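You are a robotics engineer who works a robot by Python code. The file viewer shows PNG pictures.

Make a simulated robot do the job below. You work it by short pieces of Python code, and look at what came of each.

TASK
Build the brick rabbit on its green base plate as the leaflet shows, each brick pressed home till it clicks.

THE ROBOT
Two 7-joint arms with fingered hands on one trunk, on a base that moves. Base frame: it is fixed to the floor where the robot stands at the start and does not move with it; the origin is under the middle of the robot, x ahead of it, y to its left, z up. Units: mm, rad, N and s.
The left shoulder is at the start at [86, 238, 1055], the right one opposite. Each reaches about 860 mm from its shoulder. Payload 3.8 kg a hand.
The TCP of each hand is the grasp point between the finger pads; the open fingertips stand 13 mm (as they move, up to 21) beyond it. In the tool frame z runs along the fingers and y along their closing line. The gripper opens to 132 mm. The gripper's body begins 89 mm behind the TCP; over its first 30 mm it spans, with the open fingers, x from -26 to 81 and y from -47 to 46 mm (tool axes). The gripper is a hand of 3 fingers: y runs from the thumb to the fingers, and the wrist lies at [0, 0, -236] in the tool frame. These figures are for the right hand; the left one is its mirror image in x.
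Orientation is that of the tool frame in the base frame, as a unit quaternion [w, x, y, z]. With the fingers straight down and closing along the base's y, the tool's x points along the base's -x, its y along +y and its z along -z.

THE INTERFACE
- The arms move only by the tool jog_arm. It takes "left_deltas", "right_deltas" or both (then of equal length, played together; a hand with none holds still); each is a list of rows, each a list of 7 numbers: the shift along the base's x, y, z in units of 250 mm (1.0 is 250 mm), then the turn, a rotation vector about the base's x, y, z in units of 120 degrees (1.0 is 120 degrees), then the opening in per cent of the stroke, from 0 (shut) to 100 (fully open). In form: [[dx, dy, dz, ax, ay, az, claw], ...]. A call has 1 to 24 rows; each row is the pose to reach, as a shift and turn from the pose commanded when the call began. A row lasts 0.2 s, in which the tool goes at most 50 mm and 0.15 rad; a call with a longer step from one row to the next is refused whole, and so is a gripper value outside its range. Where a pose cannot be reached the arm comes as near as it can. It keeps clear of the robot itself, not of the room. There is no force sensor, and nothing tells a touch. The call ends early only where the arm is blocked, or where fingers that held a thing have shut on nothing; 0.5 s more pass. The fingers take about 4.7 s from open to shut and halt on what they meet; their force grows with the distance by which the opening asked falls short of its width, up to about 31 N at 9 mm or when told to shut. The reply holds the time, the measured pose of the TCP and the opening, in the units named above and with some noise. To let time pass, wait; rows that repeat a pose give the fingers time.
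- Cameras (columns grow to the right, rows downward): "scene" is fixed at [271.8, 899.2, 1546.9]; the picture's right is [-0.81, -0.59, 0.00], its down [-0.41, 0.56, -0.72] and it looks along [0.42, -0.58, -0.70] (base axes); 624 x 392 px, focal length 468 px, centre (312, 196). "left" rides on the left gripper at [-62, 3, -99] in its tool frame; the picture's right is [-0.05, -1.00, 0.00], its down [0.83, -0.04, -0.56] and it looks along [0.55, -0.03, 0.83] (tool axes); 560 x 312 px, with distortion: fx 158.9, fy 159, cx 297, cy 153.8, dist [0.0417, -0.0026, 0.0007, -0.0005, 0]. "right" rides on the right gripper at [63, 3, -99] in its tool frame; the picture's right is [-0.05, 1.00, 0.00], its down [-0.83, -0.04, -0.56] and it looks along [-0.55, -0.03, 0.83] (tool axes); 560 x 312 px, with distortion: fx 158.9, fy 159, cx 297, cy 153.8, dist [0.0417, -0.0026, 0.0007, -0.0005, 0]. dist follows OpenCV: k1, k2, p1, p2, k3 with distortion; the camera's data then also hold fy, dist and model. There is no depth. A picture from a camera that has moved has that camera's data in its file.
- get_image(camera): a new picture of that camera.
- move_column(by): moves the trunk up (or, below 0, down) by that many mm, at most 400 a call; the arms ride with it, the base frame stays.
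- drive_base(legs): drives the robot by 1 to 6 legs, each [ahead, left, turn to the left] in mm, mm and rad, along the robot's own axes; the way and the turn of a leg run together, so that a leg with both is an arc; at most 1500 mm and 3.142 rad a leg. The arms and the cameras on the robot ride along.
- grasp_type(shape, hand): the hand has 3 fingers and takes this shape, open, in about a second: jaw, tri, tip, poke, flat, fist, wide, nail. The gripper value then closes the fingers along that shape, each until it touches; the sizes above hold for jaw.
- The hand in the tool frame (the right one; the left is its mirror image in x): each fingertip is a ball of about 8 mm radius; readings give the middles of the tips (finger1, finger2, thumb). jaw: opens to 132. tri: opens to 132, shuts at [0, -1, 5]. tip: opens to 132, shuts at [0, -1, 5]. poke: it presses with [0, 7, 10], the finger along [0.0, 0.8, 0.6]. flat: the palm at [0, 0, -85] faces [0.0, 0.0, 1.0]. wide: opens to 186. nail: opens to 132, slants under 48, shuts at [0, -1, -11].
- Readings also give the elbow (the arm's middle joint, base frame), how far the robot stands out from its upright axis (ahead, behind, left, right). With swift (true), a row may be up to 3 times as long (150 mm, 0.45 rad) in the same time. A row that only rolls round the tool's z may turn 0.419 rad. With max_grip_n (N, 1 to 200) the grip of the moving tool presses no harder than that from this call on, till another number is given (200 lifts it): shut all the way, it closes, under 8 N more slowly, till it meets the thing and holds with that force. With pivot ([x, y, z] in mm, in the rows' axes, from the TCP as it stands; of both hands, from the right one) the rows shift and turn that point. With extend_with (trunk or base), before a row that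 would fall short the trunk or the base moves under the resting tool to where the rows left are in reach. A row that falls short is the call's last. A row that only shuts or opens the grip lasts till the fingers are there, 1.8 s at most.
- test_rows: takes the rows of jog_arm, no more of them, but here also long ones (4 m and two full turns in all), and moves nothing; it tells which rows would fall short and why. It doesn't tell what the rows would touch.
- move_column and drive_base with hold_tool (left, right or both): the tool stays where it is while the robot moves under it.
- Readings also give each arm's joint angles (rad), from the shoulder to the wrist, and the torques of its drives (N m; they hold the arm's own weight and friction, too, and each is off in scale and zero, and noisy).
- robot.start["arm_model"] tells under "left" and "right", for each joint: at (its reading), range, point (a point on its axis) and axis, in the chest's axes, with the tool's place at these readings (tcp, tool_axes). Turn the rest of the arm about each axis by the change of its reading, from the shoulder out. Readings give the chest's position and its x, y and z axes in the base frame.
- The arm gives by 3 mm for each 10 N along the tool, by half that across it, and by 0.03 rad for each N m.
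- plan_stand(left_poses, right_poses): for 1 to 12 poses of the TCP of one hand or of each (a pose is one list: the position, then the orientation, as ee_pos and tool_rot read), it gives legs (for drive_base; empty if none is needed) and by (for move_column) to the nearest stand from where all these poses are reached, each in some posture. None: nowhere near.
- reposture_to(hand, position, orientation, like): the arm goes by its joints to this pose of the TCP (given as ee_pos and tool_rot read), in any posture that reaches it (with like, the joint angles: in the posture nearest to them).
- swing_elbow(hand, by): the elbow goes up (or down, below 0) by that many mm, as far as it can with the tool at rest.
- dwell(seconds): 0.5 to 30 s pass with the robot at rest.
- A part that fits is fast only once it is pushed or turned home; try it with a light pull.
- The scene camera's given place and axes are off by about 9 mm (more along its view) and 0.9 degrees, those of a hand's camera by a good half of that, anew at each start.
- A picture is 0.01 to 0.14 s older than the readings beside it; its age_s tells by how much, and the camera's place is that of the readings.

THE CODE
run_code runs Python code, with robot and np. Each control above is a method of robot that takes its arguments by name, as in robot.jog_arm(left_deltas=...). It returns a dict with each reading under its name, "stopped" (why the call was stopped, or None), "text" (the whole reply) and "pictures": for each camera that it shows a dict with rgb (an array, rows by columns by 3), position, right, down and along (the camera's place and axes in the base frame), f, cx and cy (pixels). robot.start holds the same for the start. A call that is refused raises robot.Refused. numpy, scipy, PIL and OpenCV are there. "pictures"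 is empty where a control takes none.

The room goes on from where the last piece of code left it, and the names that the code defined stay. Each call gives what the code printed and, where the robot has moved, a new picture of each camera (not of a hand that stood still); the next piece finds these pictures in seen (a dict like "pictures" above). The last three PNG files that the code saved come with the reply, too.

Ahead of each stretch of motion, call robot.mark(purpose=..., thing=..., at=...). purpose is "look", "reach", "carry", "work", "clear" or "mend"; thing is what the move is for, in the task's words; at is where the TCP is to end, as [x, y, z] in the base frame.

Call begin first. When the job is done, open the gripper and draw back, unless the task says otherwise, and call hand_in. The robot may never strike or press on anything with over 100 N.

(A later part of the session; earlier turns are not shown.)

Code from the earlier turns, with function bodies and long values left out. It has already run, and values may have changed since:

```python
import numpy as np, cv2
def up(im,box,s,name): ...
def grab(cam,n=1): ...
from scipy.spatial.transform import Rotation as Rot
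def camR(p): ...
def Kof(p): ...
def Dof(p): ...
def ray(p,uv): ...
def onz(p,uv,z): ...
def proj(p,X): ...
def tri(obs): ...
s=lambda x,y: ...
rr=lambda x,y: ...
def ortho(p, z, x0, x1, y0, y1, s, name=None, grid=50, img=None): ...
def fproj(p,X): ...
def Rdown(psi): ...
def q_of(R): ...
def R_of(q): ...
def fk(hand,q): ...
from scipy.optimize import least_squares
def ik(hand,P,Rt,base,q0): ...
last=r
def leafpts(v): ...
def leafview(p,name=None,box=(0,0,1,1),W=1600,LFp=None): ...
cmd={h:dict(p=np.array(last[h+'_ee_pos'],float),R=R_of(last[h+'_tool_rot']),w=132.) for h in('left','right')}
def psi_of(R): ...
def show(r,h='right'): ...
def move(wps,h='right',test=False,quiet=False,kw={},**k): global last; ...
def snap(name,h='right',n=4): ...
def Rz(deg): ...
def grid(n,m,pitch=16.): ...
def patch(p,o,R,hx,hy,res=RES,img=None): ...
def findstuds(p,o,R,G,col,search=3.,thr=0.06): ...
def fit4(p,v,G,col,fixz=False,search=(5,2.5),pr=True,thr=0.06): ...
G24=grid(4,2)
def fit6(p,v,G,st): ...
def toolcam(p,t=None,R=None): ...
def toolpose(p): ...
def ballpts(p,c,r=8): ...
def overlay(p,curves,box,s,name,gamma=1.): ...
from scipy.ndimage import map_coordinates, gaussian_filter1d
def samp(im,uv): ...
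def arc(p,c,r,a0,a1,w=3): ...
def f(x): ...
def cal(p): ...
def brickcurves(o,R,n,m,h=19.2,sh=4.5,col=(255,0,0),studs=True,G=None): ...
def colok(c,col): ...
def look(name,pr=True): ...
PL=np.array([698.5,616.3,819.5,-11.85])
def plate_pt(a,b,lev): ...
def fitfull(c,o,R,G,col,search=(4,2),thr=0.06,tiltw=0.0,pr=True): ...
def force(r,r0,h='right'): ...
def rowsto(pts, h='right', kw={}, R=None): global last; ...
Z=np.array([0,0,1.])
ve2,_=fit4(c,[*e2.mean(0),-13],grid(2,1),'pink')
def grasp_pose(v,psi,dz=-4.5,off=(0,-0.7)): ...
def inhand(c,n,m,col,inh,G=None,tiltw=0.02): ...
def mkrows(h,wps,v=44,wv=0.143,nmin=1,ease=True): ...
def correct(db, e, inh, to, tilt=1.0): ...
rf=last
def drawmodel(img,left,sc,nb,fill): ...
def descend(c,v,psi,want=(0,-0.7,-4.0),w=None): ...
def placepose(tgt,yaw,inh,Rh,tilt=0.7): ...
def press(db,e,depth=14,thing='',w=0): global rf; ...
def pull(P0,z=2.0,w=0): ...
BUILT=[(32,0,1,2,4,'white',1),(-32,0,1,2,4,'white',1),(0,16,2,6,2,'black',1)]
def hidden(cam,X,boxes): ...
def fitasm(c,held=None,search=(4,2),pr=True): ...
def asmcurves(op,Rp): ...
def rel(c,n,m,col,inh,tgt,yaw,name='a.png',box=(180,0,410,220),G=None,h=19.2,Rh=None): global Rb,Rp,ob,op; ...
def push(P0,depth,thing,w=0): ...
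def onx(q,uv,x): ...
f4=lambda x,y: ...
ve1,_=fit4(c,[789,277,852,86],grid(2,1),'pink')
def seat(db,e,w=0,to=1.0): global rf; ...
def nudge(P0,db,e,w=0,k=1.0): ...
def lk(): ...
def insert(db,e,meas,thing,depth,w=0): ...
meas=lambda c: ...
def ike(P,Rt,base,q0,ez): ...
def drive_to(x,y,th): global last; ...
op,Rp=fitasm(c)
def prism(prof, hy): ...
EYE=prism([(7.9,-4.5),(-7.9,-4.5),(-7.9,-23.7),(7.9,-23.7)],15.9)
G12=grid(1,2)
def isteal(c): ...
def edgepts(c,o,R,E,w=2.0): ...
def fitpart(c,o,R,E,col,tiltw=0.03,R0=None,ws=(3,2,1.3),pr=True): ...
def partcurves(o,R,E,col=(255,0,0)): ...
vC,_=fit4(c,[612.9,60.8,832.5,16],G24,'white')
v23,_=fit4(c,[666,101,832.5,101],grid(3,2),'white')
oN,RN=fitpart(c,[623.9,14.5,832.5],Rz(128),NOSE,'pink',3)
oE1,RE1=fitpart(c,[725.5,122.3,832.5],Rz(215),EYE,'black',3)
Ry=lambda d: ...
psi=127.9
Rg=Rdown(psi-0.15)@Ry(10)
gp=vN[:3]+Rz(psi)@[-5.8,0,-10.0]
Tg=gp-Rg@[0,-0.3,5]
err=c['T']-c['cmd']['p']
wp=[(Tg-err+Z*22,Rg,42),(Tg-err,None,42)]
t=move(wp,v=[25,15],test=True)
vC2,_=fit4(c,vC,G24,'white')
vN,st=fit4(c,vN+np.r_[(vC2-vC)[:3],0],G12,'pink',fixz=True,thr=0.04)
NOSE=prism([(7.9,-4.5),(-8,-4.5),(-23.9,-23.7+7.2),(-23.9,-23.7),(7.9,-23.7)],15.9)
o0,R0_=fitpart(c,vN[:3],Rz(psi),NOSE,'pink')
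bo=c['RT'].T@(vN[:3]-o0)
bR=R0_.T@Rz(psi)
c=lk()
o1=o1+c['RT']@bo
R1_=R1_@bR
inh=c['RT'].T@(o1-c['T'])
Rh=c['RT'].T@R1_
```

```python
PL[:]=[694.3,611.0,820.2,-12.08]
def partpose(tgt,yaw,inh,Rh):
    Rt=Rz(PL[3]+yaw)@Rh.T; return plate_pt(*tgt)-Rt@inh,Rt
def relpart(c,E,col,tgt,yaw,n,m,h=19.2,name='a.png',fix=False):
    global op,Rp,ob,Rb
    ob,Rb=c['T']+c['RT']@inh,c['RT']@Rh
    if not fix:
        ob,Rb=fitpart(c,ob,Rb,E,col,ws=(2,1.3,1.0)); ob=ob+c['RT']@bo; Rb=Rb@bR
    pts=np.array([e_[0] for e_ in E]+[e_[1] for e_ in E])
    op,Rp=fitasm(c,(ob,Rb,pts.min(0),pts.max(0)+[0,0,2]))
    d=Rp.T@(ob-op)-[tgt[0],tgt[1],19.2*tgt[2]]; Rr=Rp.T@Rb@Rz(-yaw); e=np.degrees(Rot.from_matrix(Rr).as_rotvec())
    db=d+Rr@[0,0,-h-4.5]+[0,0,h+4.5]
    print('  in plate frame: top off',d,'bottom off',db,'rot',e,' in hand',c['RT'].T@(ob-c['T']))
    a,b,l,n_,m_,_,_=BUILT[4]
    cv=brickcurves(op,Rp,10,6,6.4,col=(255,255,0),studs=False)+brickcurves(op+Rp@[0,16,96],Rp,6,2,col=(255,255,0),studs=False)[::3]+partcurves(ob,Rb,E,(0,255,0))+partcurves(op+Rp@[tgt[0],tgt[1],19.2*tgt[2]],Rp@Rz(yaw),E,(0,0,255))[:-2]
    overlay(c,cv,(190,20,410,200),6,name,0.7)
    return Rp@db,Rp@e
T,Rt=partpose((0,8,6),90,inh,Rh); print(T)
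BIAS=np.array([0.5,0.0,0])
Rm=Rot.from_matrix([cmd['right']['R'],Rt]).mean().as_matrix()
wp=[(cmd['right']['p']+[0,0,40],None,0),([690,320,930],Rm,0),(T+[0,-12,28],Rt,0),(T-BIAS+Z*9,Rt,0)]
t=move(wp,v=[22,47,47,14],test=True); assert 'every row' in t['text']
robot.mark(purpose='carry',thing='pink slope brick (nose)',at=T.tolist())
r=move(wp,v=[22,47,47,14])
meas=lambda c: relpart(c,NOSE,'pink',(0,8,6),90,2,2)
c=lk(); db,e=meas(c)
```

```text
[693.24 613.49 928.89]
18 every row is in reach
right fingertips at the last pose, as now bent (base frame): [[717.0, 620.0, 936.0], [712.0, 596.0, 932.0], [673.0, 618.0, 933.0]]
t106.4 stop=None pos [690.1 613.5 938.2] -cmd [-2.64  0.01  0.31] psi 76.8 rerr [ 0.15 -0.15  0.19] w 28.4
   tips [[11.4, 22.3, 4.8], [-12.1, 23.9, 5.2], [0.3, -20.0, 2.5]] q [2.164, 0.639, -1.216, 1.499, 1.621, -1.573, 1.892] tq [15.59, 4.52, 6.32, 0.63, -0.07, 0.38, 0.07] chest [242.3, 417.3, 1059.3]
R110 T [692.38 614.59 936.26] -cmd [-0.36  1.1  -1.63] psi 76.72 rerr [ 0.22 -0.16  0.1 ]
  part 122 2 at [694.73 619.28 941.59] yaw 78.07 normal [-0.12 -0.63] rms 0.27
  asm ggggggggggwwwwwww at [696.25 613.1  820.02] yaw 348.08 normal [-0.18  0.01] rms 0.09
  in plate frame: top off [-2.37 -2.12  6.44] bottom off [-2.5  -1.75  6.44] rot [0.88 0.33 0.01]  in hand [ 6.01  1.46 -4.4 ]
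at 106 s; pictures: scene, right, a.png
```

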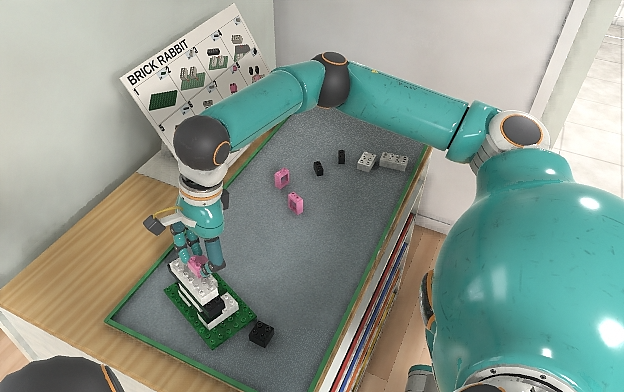

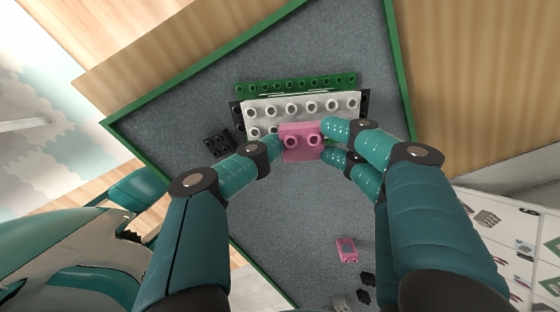

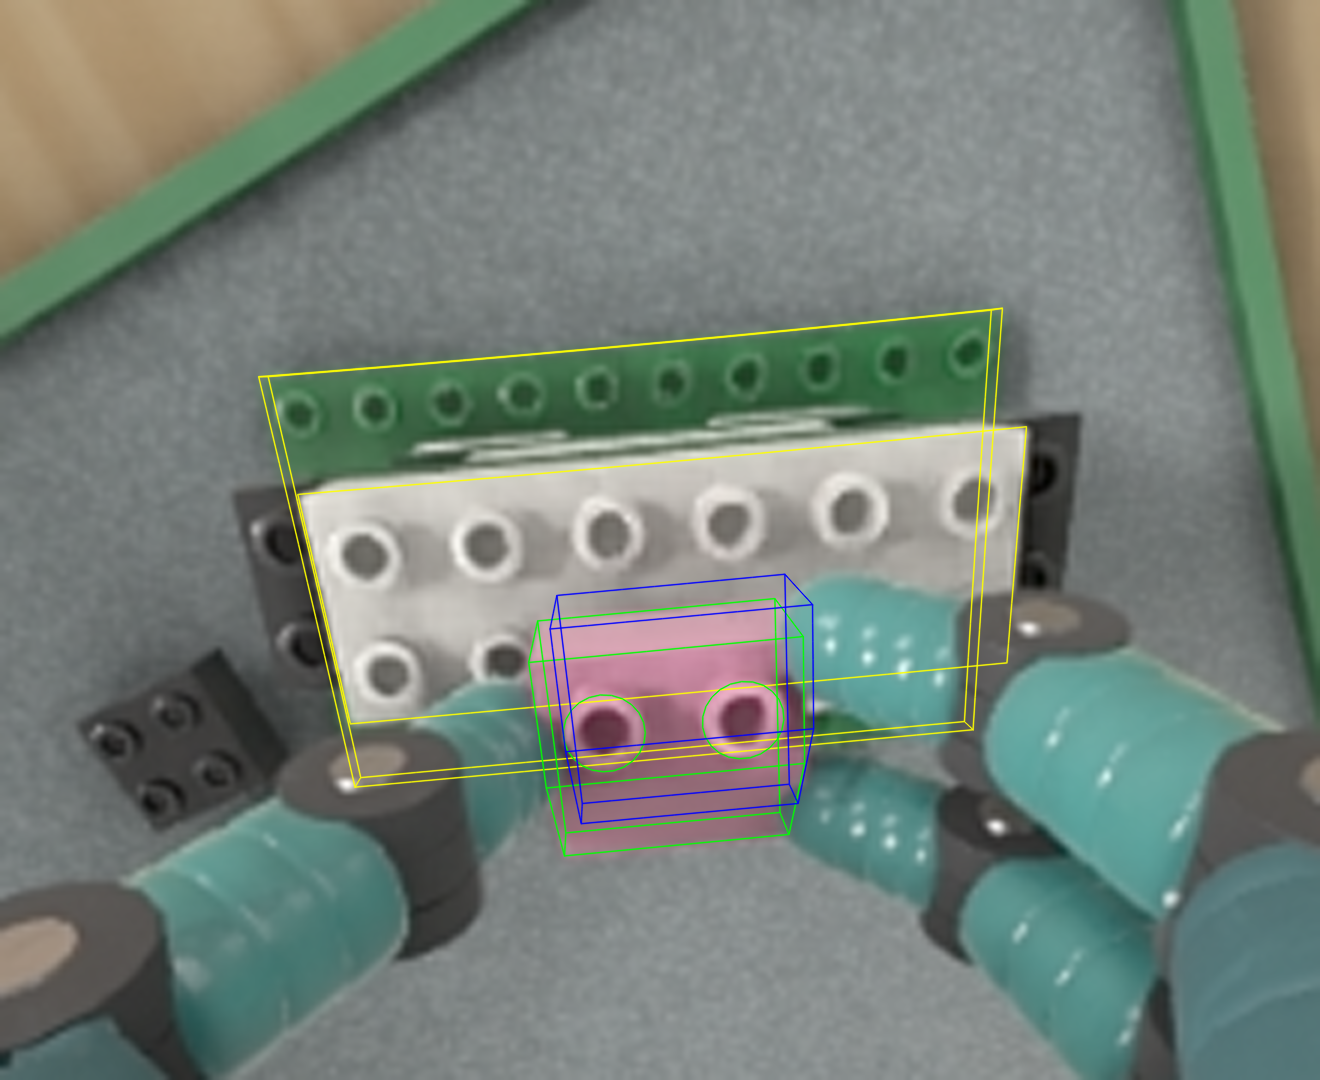

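```python
def track(c,col):
    # held two-stud part: x in the hand stays as gripped; y, z and yaw from the stud holes
    ob,Rb=c['T']+c['RT']@inh,c['RT']@Rh
    for s_ in(3,1.5):
        st=findstuds(c,ob,Rb,G12,col,s_,0.03)
        if not st: print('  no studs'); return ob,Rb
        f=lambda x:np.concatenate([fproj(c,ob+c['RT']@[0,x[0],0]+Rb@[0,0,x[1]]+Rb@Rz(x[2])@G12[k])[0]-uv for k,uv,_ in st]+[[0.15*x[2]]])
        x=least_squares(f,[0,0,0]).x; ob=ob+c['RT']@[0,x[0],0]+Rb@[0,0,x[1]]; Rb=Rb@Rz(x[2])
    return ob,Rb
def relpart(c,E,col,tgt,yaw,h=19.2,name='a.png'):
    global op,Rp,ob,Rb
    ob,Rb=track(c,col)
    pts=np.array([e_[0] for e_ in E]+[e_[1] for e_ in E])
    op,Rp=fitasm(c,(ob,Rb,pts.min(0),pts.max(0)+[0,0,2]))
    d=Rp.T@(ob-op)-[tgt[0],tgt[1],19.2*tgt[2]]; Rr=Rp.T@Rb@Rz(-yaw); e=np.degrees(Rot.from_matrix(Rr).as_rotvec())
    db=d+Rr@[0,0,-h-4.5]+[0,0,h+4.5]
    print('  in plate frame: top off',d,'bottom off',db,'rot',e,' in hand',c['RT'].T@(ob-c['T']))
    cv=brickcurves(op,Rp,10,6,6.4,col=(255,255,0),studs=False)[::3]+brickcurves(op+Rp@[0,16,96],Rp,6,2,col=(255,255,0),studs=False)[::3]+partcurves(ob,Rb,E,(0,255,0))+partcurves(op+Rp@[tgt[0],tgt[1],19.2*tgt[2]],Rp@Rz(yaw),E,(0,0,255))[:-2]
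    overlay(c,cv,(190,20,410,200),6,name,0.7)
    return Rp@db,Rp@e
meas=lambda c: relpart(c,NOSE,'pink',(0,8,6),90)
db,e=meas(c)
P0,db,e=insert(db,e,meas,'pink slope brick (nose)',8)
```

```text
asm ggggggggggwwwwwww at [696.25 613.1  820.02] yaw 348.08 normal [-0.18  0.01] rms 0.09
  in plate frame: top off [-2.43 -1.52  7.39] bottom off [-2.46 -1.42  7.39] rot [ 0.22  0.07 -0.56]  in hand [ 6.75  1.42 -5.24]
t107.3 stop=None pos [693.8 612.9 931.5] -cmd [-1.39 -1.39 -0.01] psi 77.4 rerr [ 0.37 -0.13  0.33] w 28.5
   tips [[11.4, 22.3, 4.8], [-12.1, 23.9, 5.2], [0.3, -20.0, 2.5]] q [2.154, 0.637, -1.218, 1.492, 1.613, -1.564, 1.874] tq [14.82, 4.41, 5.53, 0.38, -0.05, 0.14, 0.06] chest [242.0, 417.1, 1059.4]
R111 T [693.62 614.6  931.38] -cmd [-1.57  0.32 -0.13] psi 77.30 rerr [ 0.32 -0.15  0.24]
  asm ggggggggggwwwwwww at [694.66 612.2  819.3 ] yaw 348.09 normal [-0.15  0.02] rms 0.12
  in plate frame: top off [-0.01 -0.07  3.37] bottom off [-0.03  0.07  3.37] rot [0.34 0.07 0.18]  in hand [ 6.77  1.41 -5.37]
t107.9 stop=None pos [694.7 614.1 929.9] -cmd [-0.49 -0.19  7.39] psi 77.4 rerr [ 0.44 -0.22  0.32] w 28.5
   tips [[11.4, 22.3, 4.8], [-12.3, 22.6, 4.4], [0.3, -20.0, 2.5]] q [2.145, 0.637, -1.218, 1.496, 1.606, -1.557, 1.874] tq [10.12, 1.79, 2.34, 0.09, 0.02, 0.48, 0.04] chest [241.6, 415.8, 1059.4]
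F [  0.84   2.42 -12.49]
R112 T [694.79 613.6  928.48] -cmd [-0.41 -0.69  5.97] psi 77.31 rerr [ 0.43 -0.3   0.23]
  asm ggggggggggwwwwwww at [695.88 610.91 819.78] yaw 348.01 normal [-0.21  0.22] rms 0.09
  in plate frame: top off [-0.22 -0.19  0.62] bottom off [-0.24  0.08  0.62] rot [ 0.65  0.05 -0.32]  in hand [ 6.87  1.17 -5.97]
at 108 s; pictures: scene, right, a.png
```

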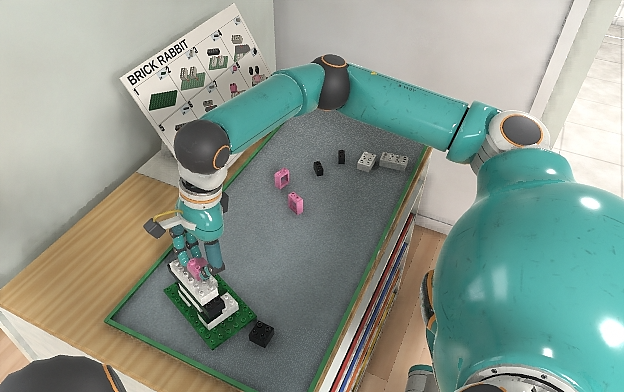

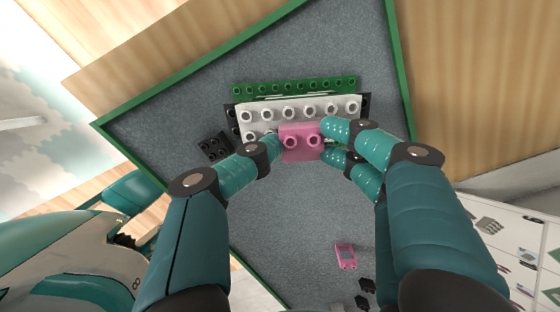

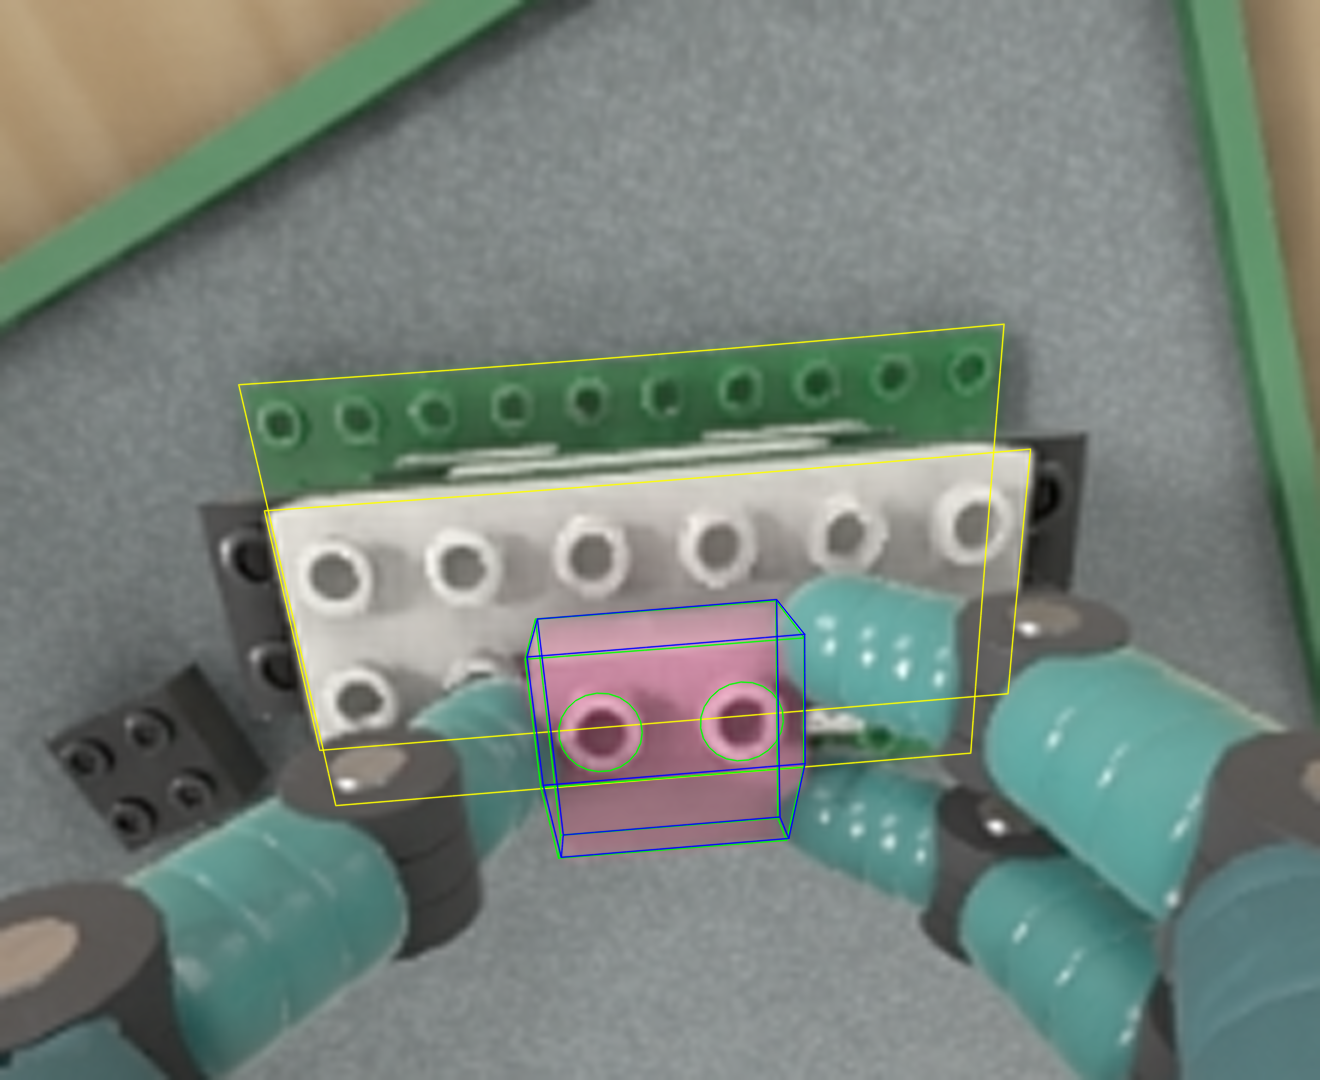

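```python
rowsto([(P0+Z*-12,0)]); print('F',force(last,rf))
z1=db[2]; db,e=meas(lk())
assert z1-db[2]<0.3 or db[2]<0.25
pull(P0,2.8); print('F',force(last,rf))
db,e=meas(lk())
```

```text
t108.5 stop=None pos [694.5 614.2 929.6] -cmd [-0.69 -0.09 11.09] psi 77.3 rerr [ 0.63 -0.08  0.25] w 28.5
   tips [[11.4, 22.3, 4.8], [-11.6, 23.2, 4.9], [0.3, -20.0, 2.5]] q [2.143, 0.637, -1.216, 1.496, 1.606, -1.555, 1.873] tq [7.49, 1.19, 0.16, 0.54, -0.14, 0.53, -0.04] chest [241.5, 415.6, 1059.4]
F [  1.91   3.7  -18.82]
R113 T [693.66 614.16 926.99] -cmd [-1.54 -0.13  8.48] psi 77.24 rerr [ 0.72 -0.08  0.2 ]
  asm ggggggggggwwwwwww at [694.71 611.59 818.44] yaw 347.93 normal [-0.1   0.17] rms 0.10
  in plate frame: top off [-0.18 -0.28  0.45] bottom off [-0.26  0.08  0.46] rot [ 0.86  0.2  -0.01]  in hand [ 6.87  1.37 -5.94]
t109.6 stop=None pos [695.3 613.7 933.5] -cmd [ 0.11 -0.59  0.19] psi 77.2 rerr [ 0.05 -0.08  0.16] w 28.5
   tips [[11.4, 22.3, 4.8], [-11.6, 23.2, 4.9], [-0.2, -19.1, 3.0]] q [2.152, 0.634, -1.213, 1.487, 1.611, -1.573, 1.871] tq [17.36, 4.7, 6.61, 0.85, -0.02, 0.29, 0.06] chest [242.9, 416.3, 1059.9]
F [-0.41 -0.69  1.96]
R114 T [696.02 614.32 932.23] -cmd [ 0.83  0.03 -1.07] psi 77.26 rerr [ 0.11 -0.23  0.18]
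  asm ggggggggggwwwwwww at [697.96 611.93 823.34] yaw 348.12 normal [-0.48  0.05] rms 0.10
  in plate frame: top off [ 0.12 -0.19  0.25] bottom off [ 0.01 -0.14  0.26] rot [0.11 0.28 0.03]  in hand [ 6.79  1.77 -5.44]
at 110 s; pictures: scene, right, a.png
```

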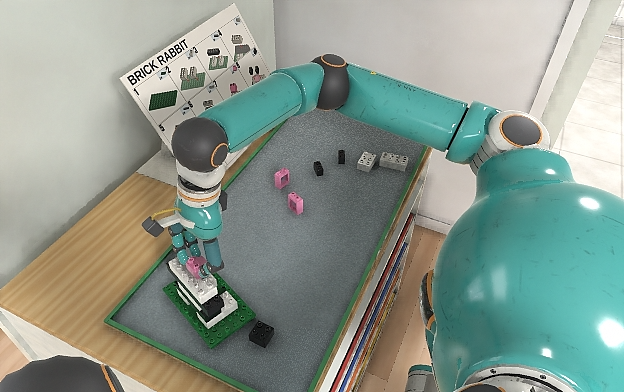

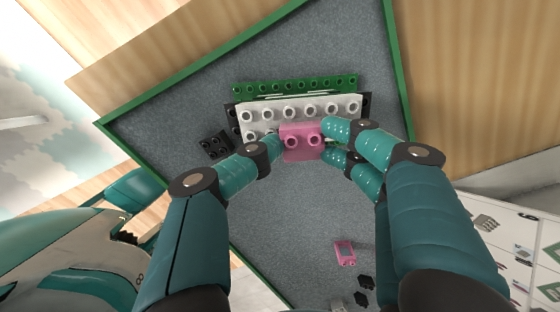

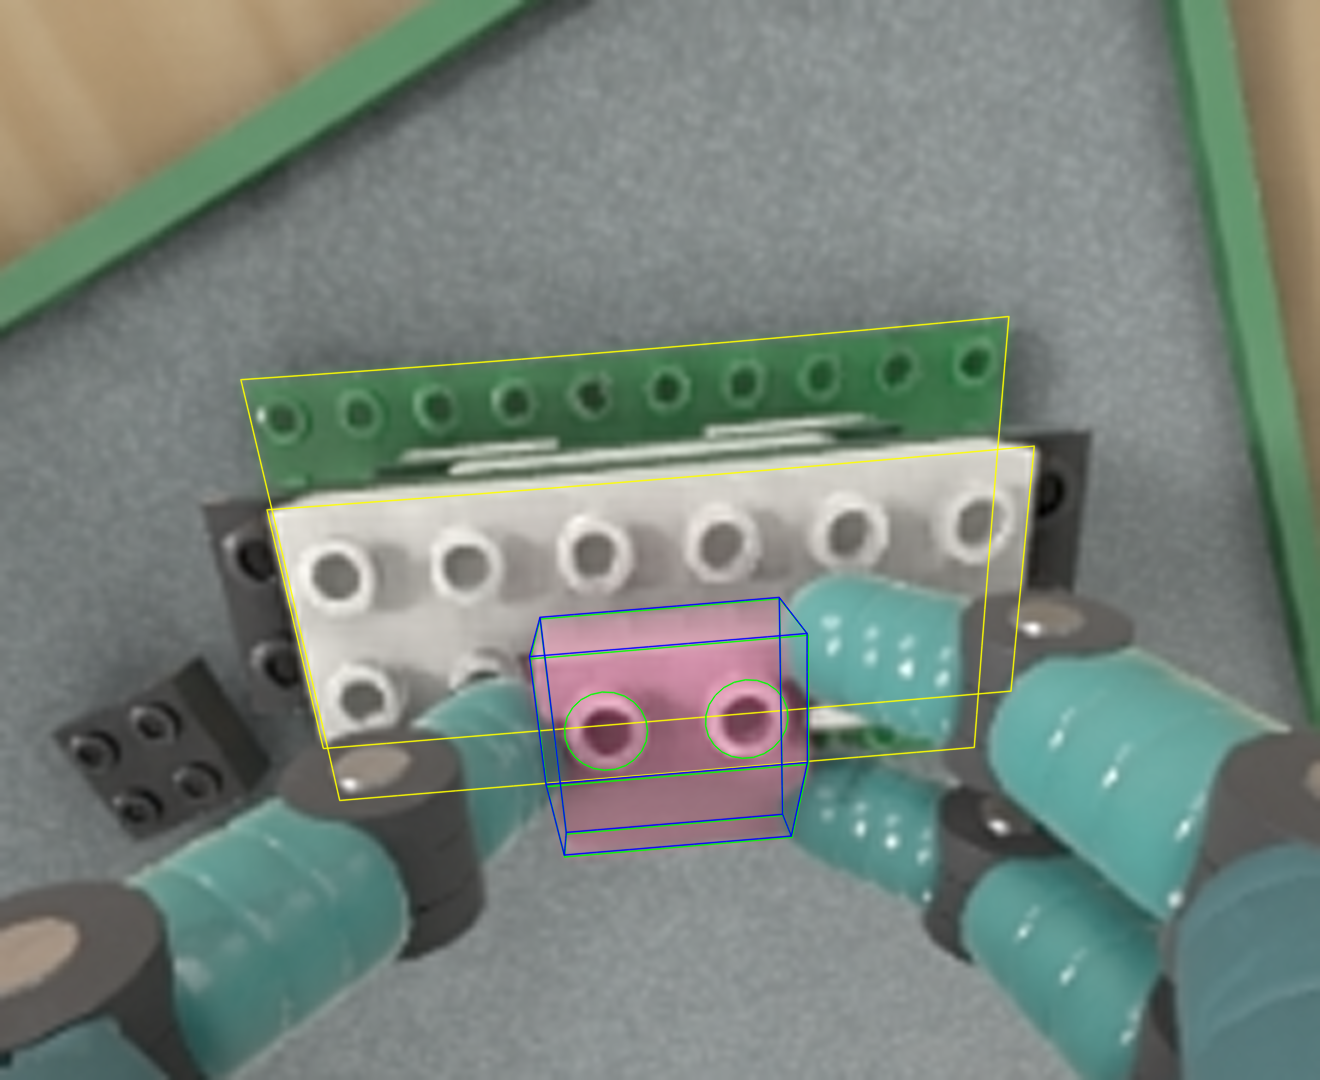

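```python
BUILT.append((0,8,6,2,1,'pink',1)); PL[:]=[696.3,611.3,820.0,-11.9]
robot.mark(purpose='clear',thing='pink slope brick (nose)',at=(P0+Z*32).tolist())
r=rowsto([(P0+Z*-0.8,0),(P0+Z*-0.8,42)])
wp=[(P0+Z*30,None,42),([725,350,920],Rdown(58),42),([741,190,866],Rdown(48),42)]
t=move(wp,v=[25,47,47],test=True); assert 'every row' in t['text']
robot.mark(purpose='reach',thing='black 1x2 brick (eye)',at=[741,190,828])
r=move(wp,v=[25,47,47])
c=lk(); ortho(c,833,660,820,90,260,6,'b.png',20,img=255*(c['rgb']/255)**.6);
```

```text
t111.1 stop=None pos [695.1 613.5 930.5] -cmd [-0.09 -0.79  0.79] psi 77.2 rerr [ 0.05 -0.08  0.16] w 41.5
   tips [[11.8, 28.8, 5.8], [-12.2, 29.3, 4.8], [-0.4, -29.3, 4.0]] q [2.147, 0.635, -1.213, 1.491, 1.606, -1.569, 1.873] tq [16.15, 4.07, 6.35, 0.48, 0.05, 0.3, 0.12] chest [242.9, 416.3, 1060.0]
12 every row is in reach
right fingertips at the last pose, as now bent (base frame): [[770.0, 179.0, 859.0], [754.0, 161.0, 860.0], [718.0, 209.0, 862.0]]
t114.0 stop=None pos [741.2 187.7 867.3] -cmd [ 0.2 -2.3  1.3] psi 48.1 rerr [0.21 0.09 0.05] w 41.3
   tips [[11.8, 28.8, 5.8], [-12.2, 29.3, 4.8], [-0.4, -29.3, 4.0]] q [1.7, 1.751, -1.171, 1.995, 1.768, -1.47, 1.712] tq [7.57, 6.18, 6.25, 0.12, 0.21, 0.13, 0.13] chest [242.8, 417.3, 1058.2]
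R115 T [741.06 188.94 867.16] -cmd [ 0.06 -1.06  1.16] psi 48.03 rerr [ 0.26 -0.06  0.03]
at 114 s; pictures: scene, right, b.png
```

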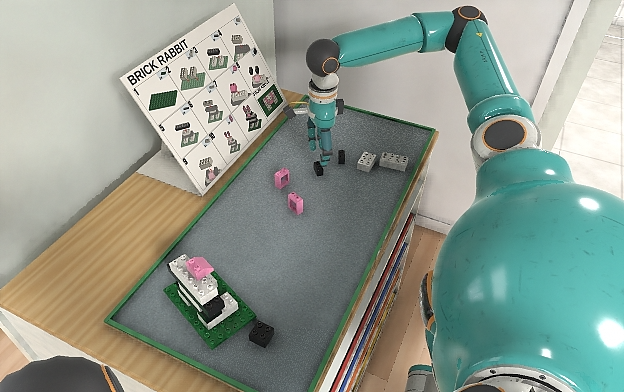

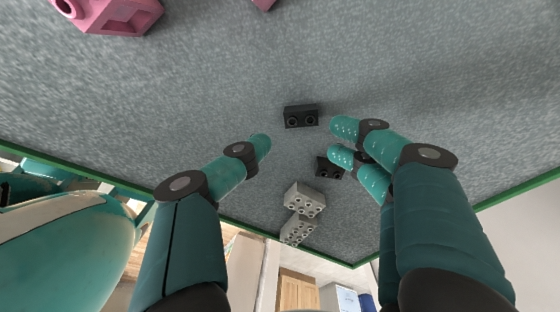

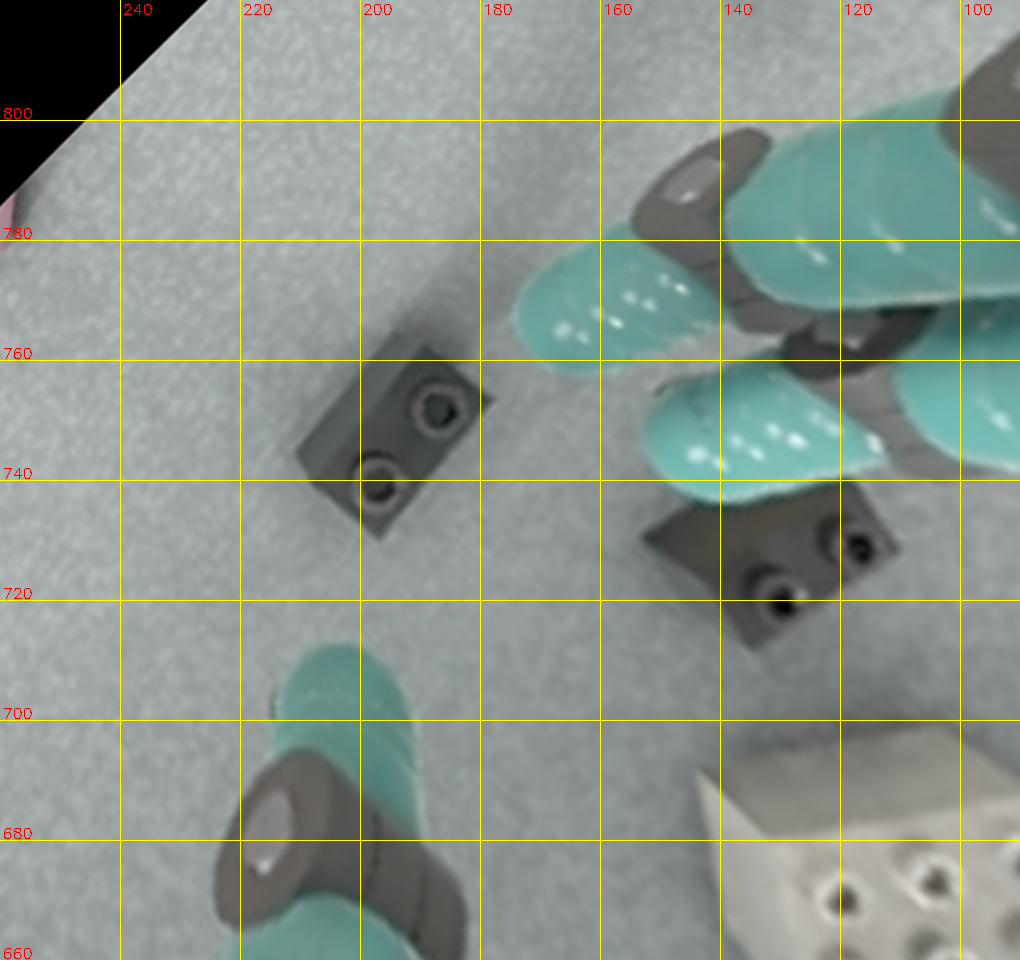

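```python
v23b,_=fit4(c,v23,grid(3,2),'white'); vCb,_=fit4(c,vC,G24,'white')
zz=(v23b[2]+833.0*2)/3
vE,st=fit4(c,[745.5,192,zz,51.5],G12,'black',fixz=True,thr=0.03); oe,Re=fitpart(c,vE[:3],Rz(vE[3]),EYE,'black',3)
psi=(vE[3]+2*psi_of(Re))/3
r=descend(c,vE,psi,(0,0.3,-4.6))
c=lk(); v23b,_=fit4(c,v23,grid(3,2),'white'); vCb,_=fit4(c,vC,G24,'white'); fit4(c,ve1,grid(2,1),'pink'); fit4(c,ve2,grid(2,1),'pink'); fit4(c,vE,G12,'black',thr=0.03)
vE,st=fit4(c,np.r_[vE[:2],833.0,psi],G12,'black',fixz=True,thr=0.03); oe,Re=fitpart(c,vE[:3],Rz(vE[3]),EYE,'black')
print('tips in eye frame',(c['T']+c['tips']@c['RT'].T-vE[:3])@Rz(psi)+[0,0,23.7])
overlay(c,partcurves(vE[:3],Rz(psi),EYE,(255,255,0)),(220,70,400,210),7,'a.png',.6);
```

```text
white 6 pose [663.88 101.2  831.69 100.68] rms px 0.07
white 8 pose [611.59  62.16 832.47  15.52] rms px 0.10
black 2 pose [745.09 191.67 832.56  50.74] rms px 0.10
  part 92 2 at [744.47 190.83 829.93] yaw 50.87 normal [-0.04 -0.04] rms 0.15
t115.0 stop=None pos [745.2 192.7 828.1] -cmd [ 0.4  -0.22  1.3 ] psi 50.8 rerr [ 0.36  0.04 -0.03] w 41.3
   tips [[11.8, 28.8, 5.8], [-12.2, 29.3, 4.8], [-0.4, -29.3, 4.0]] q [1.677, 1.712, -1.262, 1.99, 1.705, -1.368, 1.681] tq [8.08, 6.36, 6.33, -0.24, 0.09, 0.16, 0.03] chest [242.4, 417.2, 1060.1]
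R116 T [745.97 192.22 827.9 ] -cmd [ 1.17 -0.7   1.09] psi 50.71 rerr [ 0.26  0.01 -0.1 ]
white 6 pose [665.73 100.8  832.91 100.79] rms px 0.04
white 8 pose [612.77  60.84 833.11  16.09] rms px 0.12
too few 0
too few 0
black 2 pose [746.56 191.63 834.03  52.93] rms px 0.00
black 2 pose [746.16 191.15 833.    52.88] rms px 0.09
  part 109 2 at [745.91 190.79 832.19] yaw 51.71 normal [-0.62  0.13] rms 0.28
tips in eye frame [[ 12.48 -27.98  12.75]
 [-11.53 -28.44  13.67]
 [  0.39  30.14  14.68]]
at 115 s; pictures: scene, right, a.png
```

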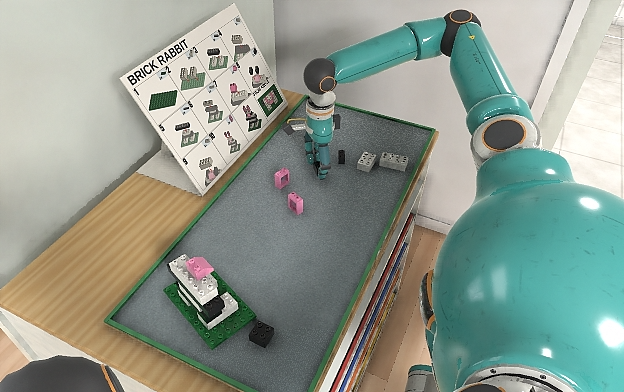

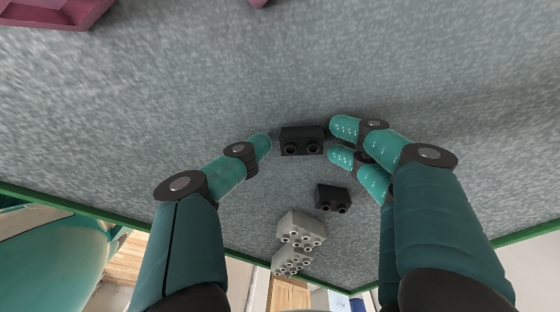

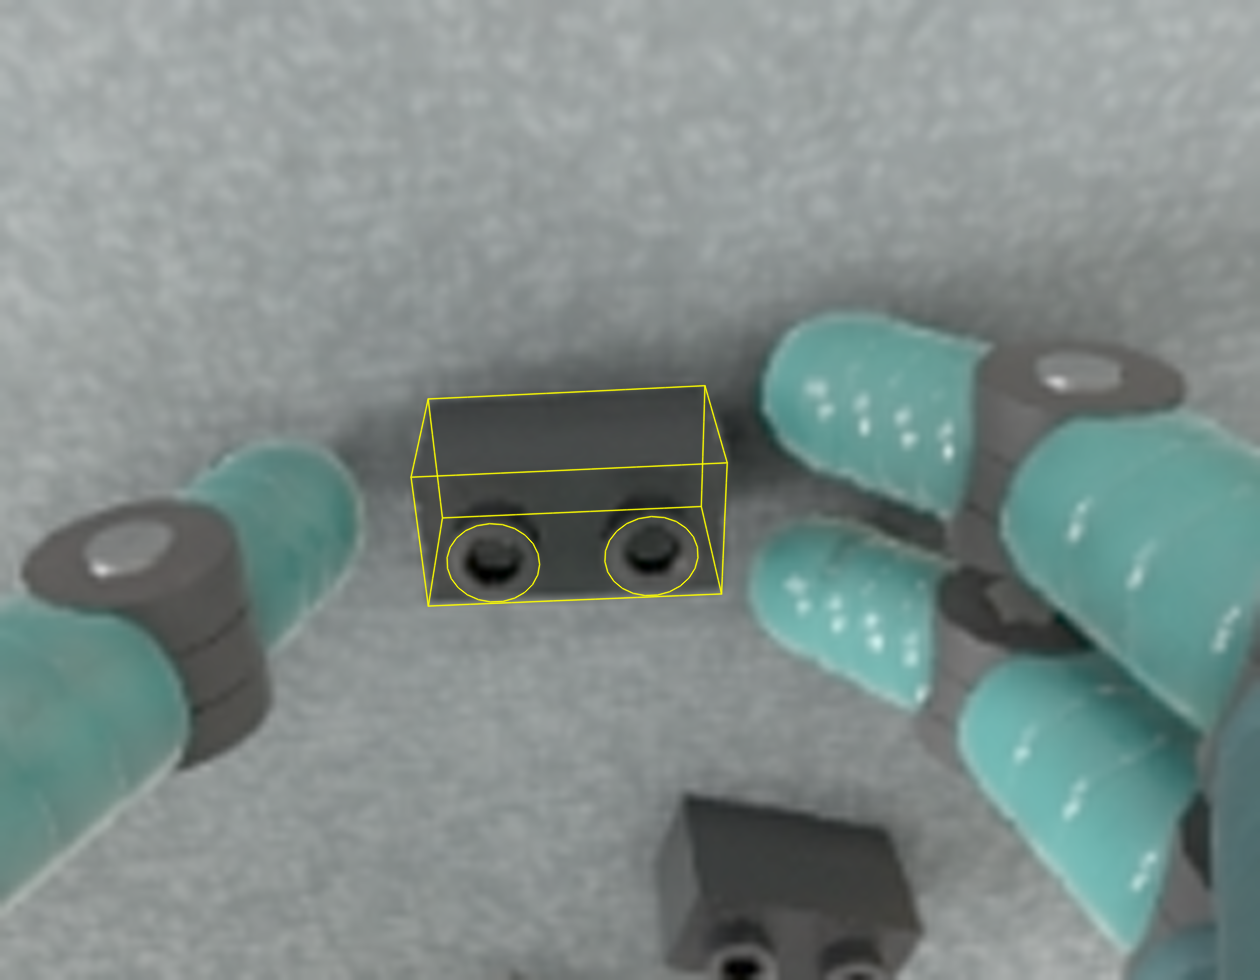

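```python
cpre=c
r=move([(None,None,0)],kw=dict(max_grip_n=20))
c=lk(); o1,R1_=fitpart(c,vE[:3],Rz(psi),EYE,'black')
print(c['RT'].T@(o1-c['T']),cpre['RT'].T@(oe-cpre['T']))
overlay(c,partcurves(o1,R1_,EYE,(255,255,0)),(220,70,400,210),7,'a.png',.6);overlay(c,[],(250,105,360,180),11,'b.png',.5);
```

```text
t116.5 stop=None pos [745.6 192.7 828.4] -cmd [ 0.8  -0.22  1.6 ] psi 50.8 rerr [ 0.36  0.04 -0.03] w 24.2
   tips [[12.2, 10.8, 2.7], [-11.9, 23.7, 4.4], [0.1, -18.6, 3.2]] q [1.677, 1.712, -1.262, 1.99, 1.705, -1.37, 1.681] tq [8.24, 6.12, 5.9, 0.1, 0.14, 0.08, 0.08] chest [242.4, 417.2, 1060.1]
R117 T [746.39 192.23 828.18] -cmd [ 1.59 -0.69  1.38] psi 50.68 rerr [ 0.25 -0.02 -0.13]
  part 37 2 at [748.78 189.03 835.73] yaw 43.18 normal [ 5.13 -7.07] rms 0.46
[-0.94  3.85 -7.55] [-1.14  0.85 -4.3 ]
at 116 s; pictures: scene, right, a.png, b.png
```

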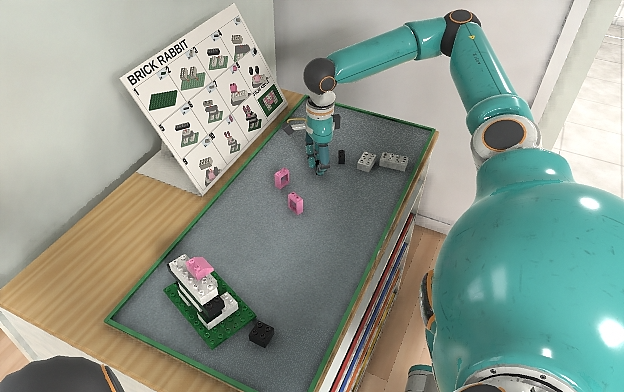

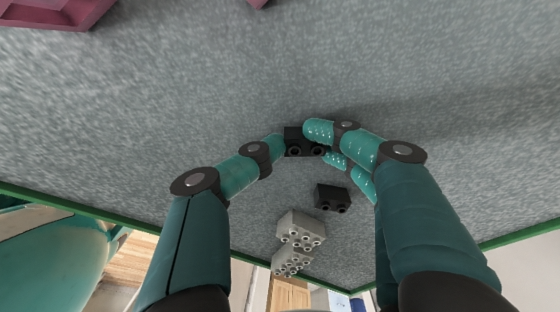

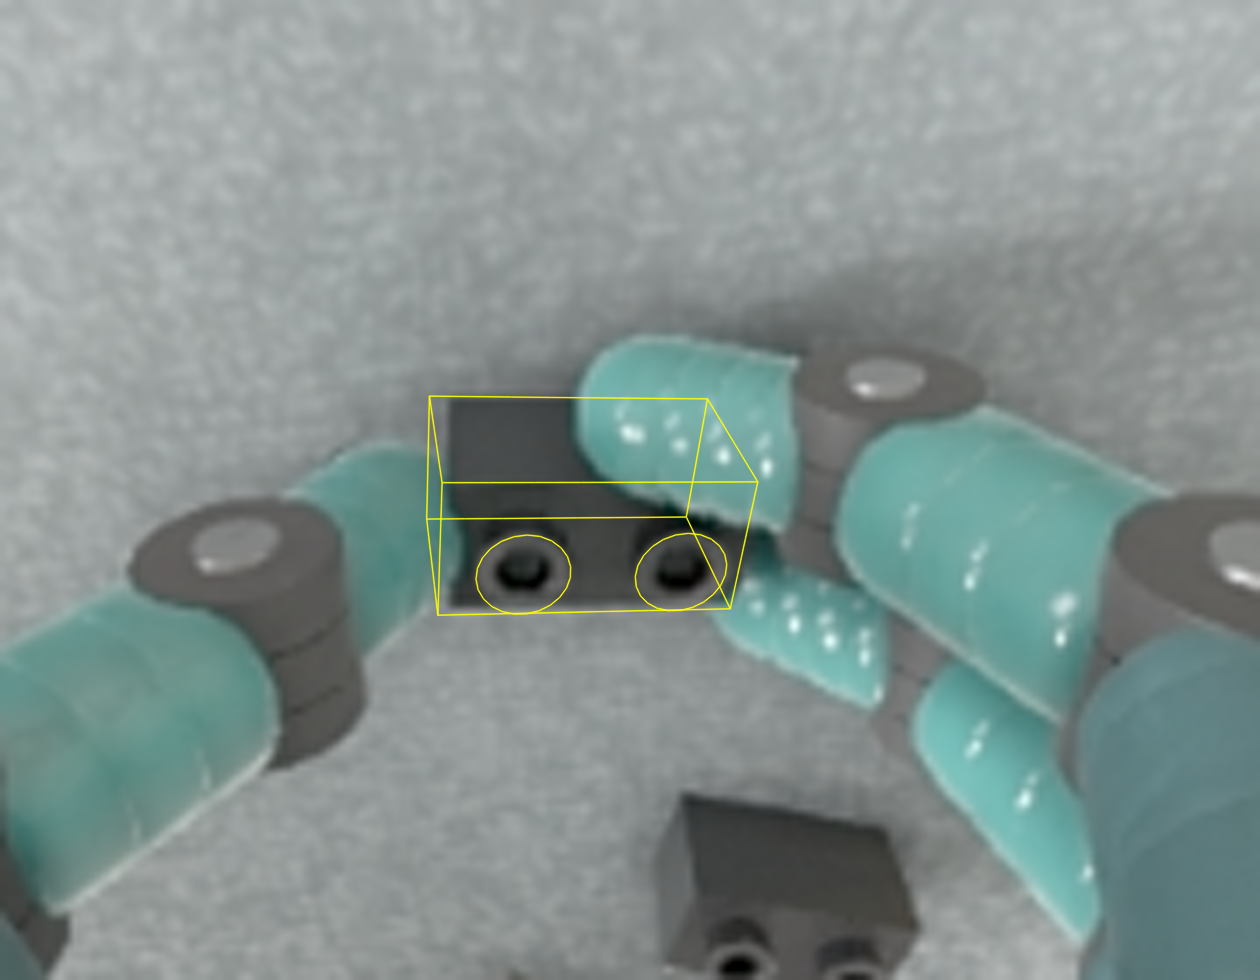

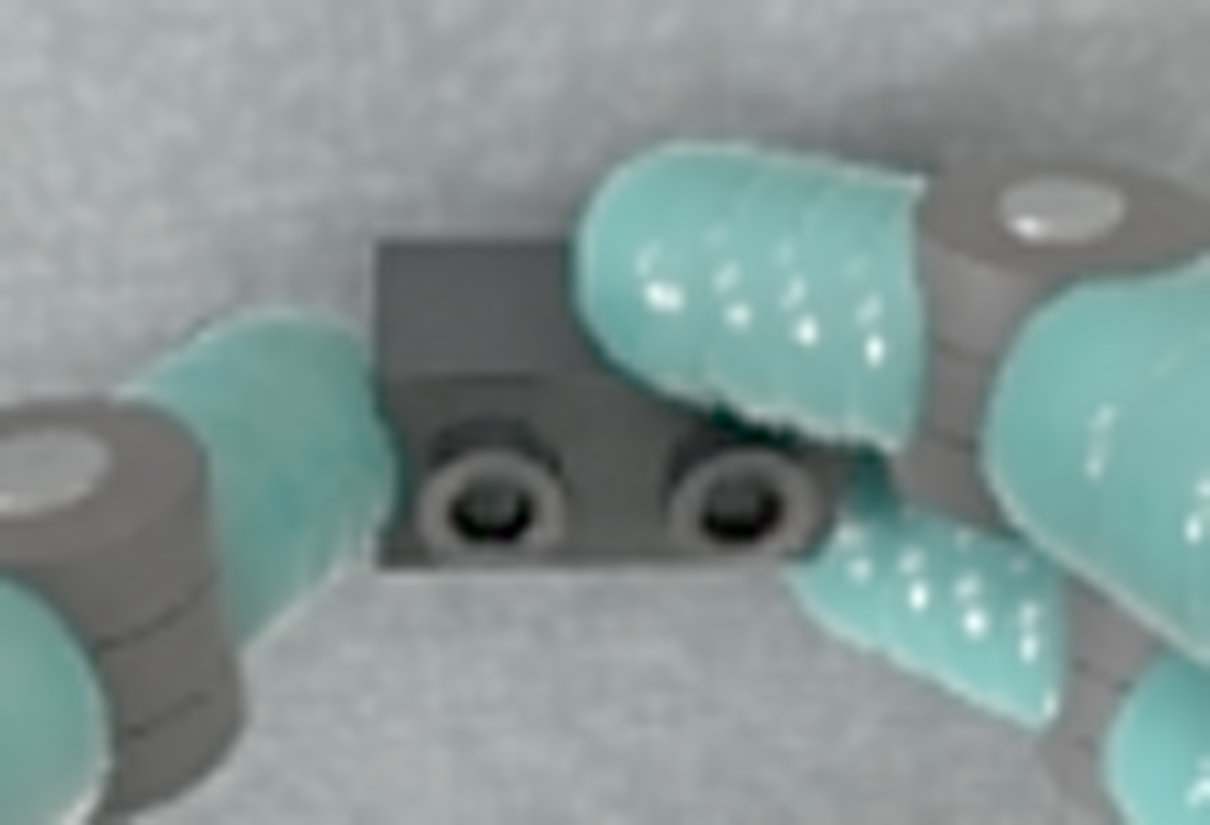

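```python
def edgepts(c,o,R,E,w=2.0):
    cam=R.T@(c['position']-o); X=[];U=[];Nn=[]; im=(np.maximum(c['rgb'],0)+4)**0.8*3
    su=fproj(c,o+np.r_[G12,G12-[0,0,4.5]]@R.T); sr=4.9*c['f']/np.linalg.norm(cam)+0.7
    for P,Q,n1,n2 in E:
        M=(P+Q)/2; v=(cam-M)/np.linalg.norm(cam-M)
        if max(n1@v,n2@v)<0.03 or (0.0<min(n1@v,n2@v)<0.15): continue
        L=np.linalg.norm(Q-P); a,b=fproj(c,o+np.array([P,Q])@R.T); lp=np.linalg.norm(a-b)
        if lp<5: continue
        for t in np.linspace(1.2/lp,1-1.2/lp,int(lp/1.)):
            x=P+t*(Q-P); u,u2=fproj(c,o+np.array([x,x+(Q-P)/L*.2])@R.T)
            if np.linalg.norm(su-u,axis=1).min()<sr: continue
            d=(u2-u)/np.linalg.norm(u2-u); nn=np.array([-d[1],d[0]]); s=np.arange(-w-1,w+1.01,0.1); pts=u+s[:,None]*nn
            cc=samp(c['rgb'],pts)
            if ((cc[:,1]>1.35*cc[:,0]+6)&(cc[:,2]>0.85*cc[:,1])).any(): continue
            g=np.linalg.norm(gaussian_filter1d(samp(im,pts),5,axis=0,order=1,mode='nearest'),axis=1)[10:-10]*10; k=g.argmax()
            if k in(0,len(g)-1) or g[k]<5: continue
            X.append(x);U.append(u+s[k+10]*nn);Nn.append(nn)
    return np.array(X),np.array(U),np.array(Nn)
oe,Re=fitpart(cpre,vE[:3],Rz(vE[3]),EYE,'black')
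o1,R1_=fitpart(c,c['T']+c['RT']@[-1.2,3.6,-6],Rz(48),EYE,'black',0.1,ws=(2,1.3,1)); print(c['RT'].T@(o1-c['T']))
overlay(c,partcurves(o1,R1_,EYE,(255,255,0)),(250,105,360,180),11,'b.png',.5);
inh=c['RT'].T@(o1-c['T']); Rh=c['RT'].T@R1_
robot.mark(purpose='carry',thing='black 1x2 brick (eye)',at=(plate_pt(-24,16,6)-6*Z).tolist())
r=move([(cmd['right']['p']+Z*10,None,0)],v=8)
c=lk(); o1,R1_=fitpart(c,c['T']+c['RT']@inh,c['RT']@Rh,EYE,'black',0.1,ws=(2,1.3,1)); print(c['RT'].T@(o1-c['T']))
overlay(c,partcurves(o1,R1_,EYE,(255,255,0)),(250,105,360,180),11,'a.png',.5);
```

```text
part 149 2 at [745.88 190.74 832.04] yaw 51.49 normal [-0.66  0.04] rms 0.25
  part 59 2 at [748.03 188.11 833.66] yaw 46.74 normal [-0.1  -3.62] rms 0.15
[-2.13  3.87 -5.49]
t117.2 stop=None pos [744.1 191.7 836.5] -cmd [-0.7  -1.22 -0.3 ] psi 50.7 rerr [ 0.26 -0.01 -0.14] w 23.5
   tips [[12.0, 9.8, 3.1], [-11.9, 23.7, 4.4], [0.1, -18.6, 3.2]] q [1.688, 1.719, -1.25, 1.991, 1.717, -1.389, 1.677] tq [8.69, 6.27, 6.17, 0.42, 0.2, 0.13, -0.02] chest [242.4, 417.2, 1060.1]
R118 T [744.52 192.07 835.5 ] -cmd [-0.28 -0.86 -1.31] psi 50.62 rerr [ 0.25 -0.01 -0.18]
  part 62 2 at [745.88 187.46 839.78] yaw 46.18 normal [ 0.9  -3.84] rms 0.11
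[-2.69  3.96 -4.3 ]
at 117 s; pictures: scene, right, b.png, a.png
```

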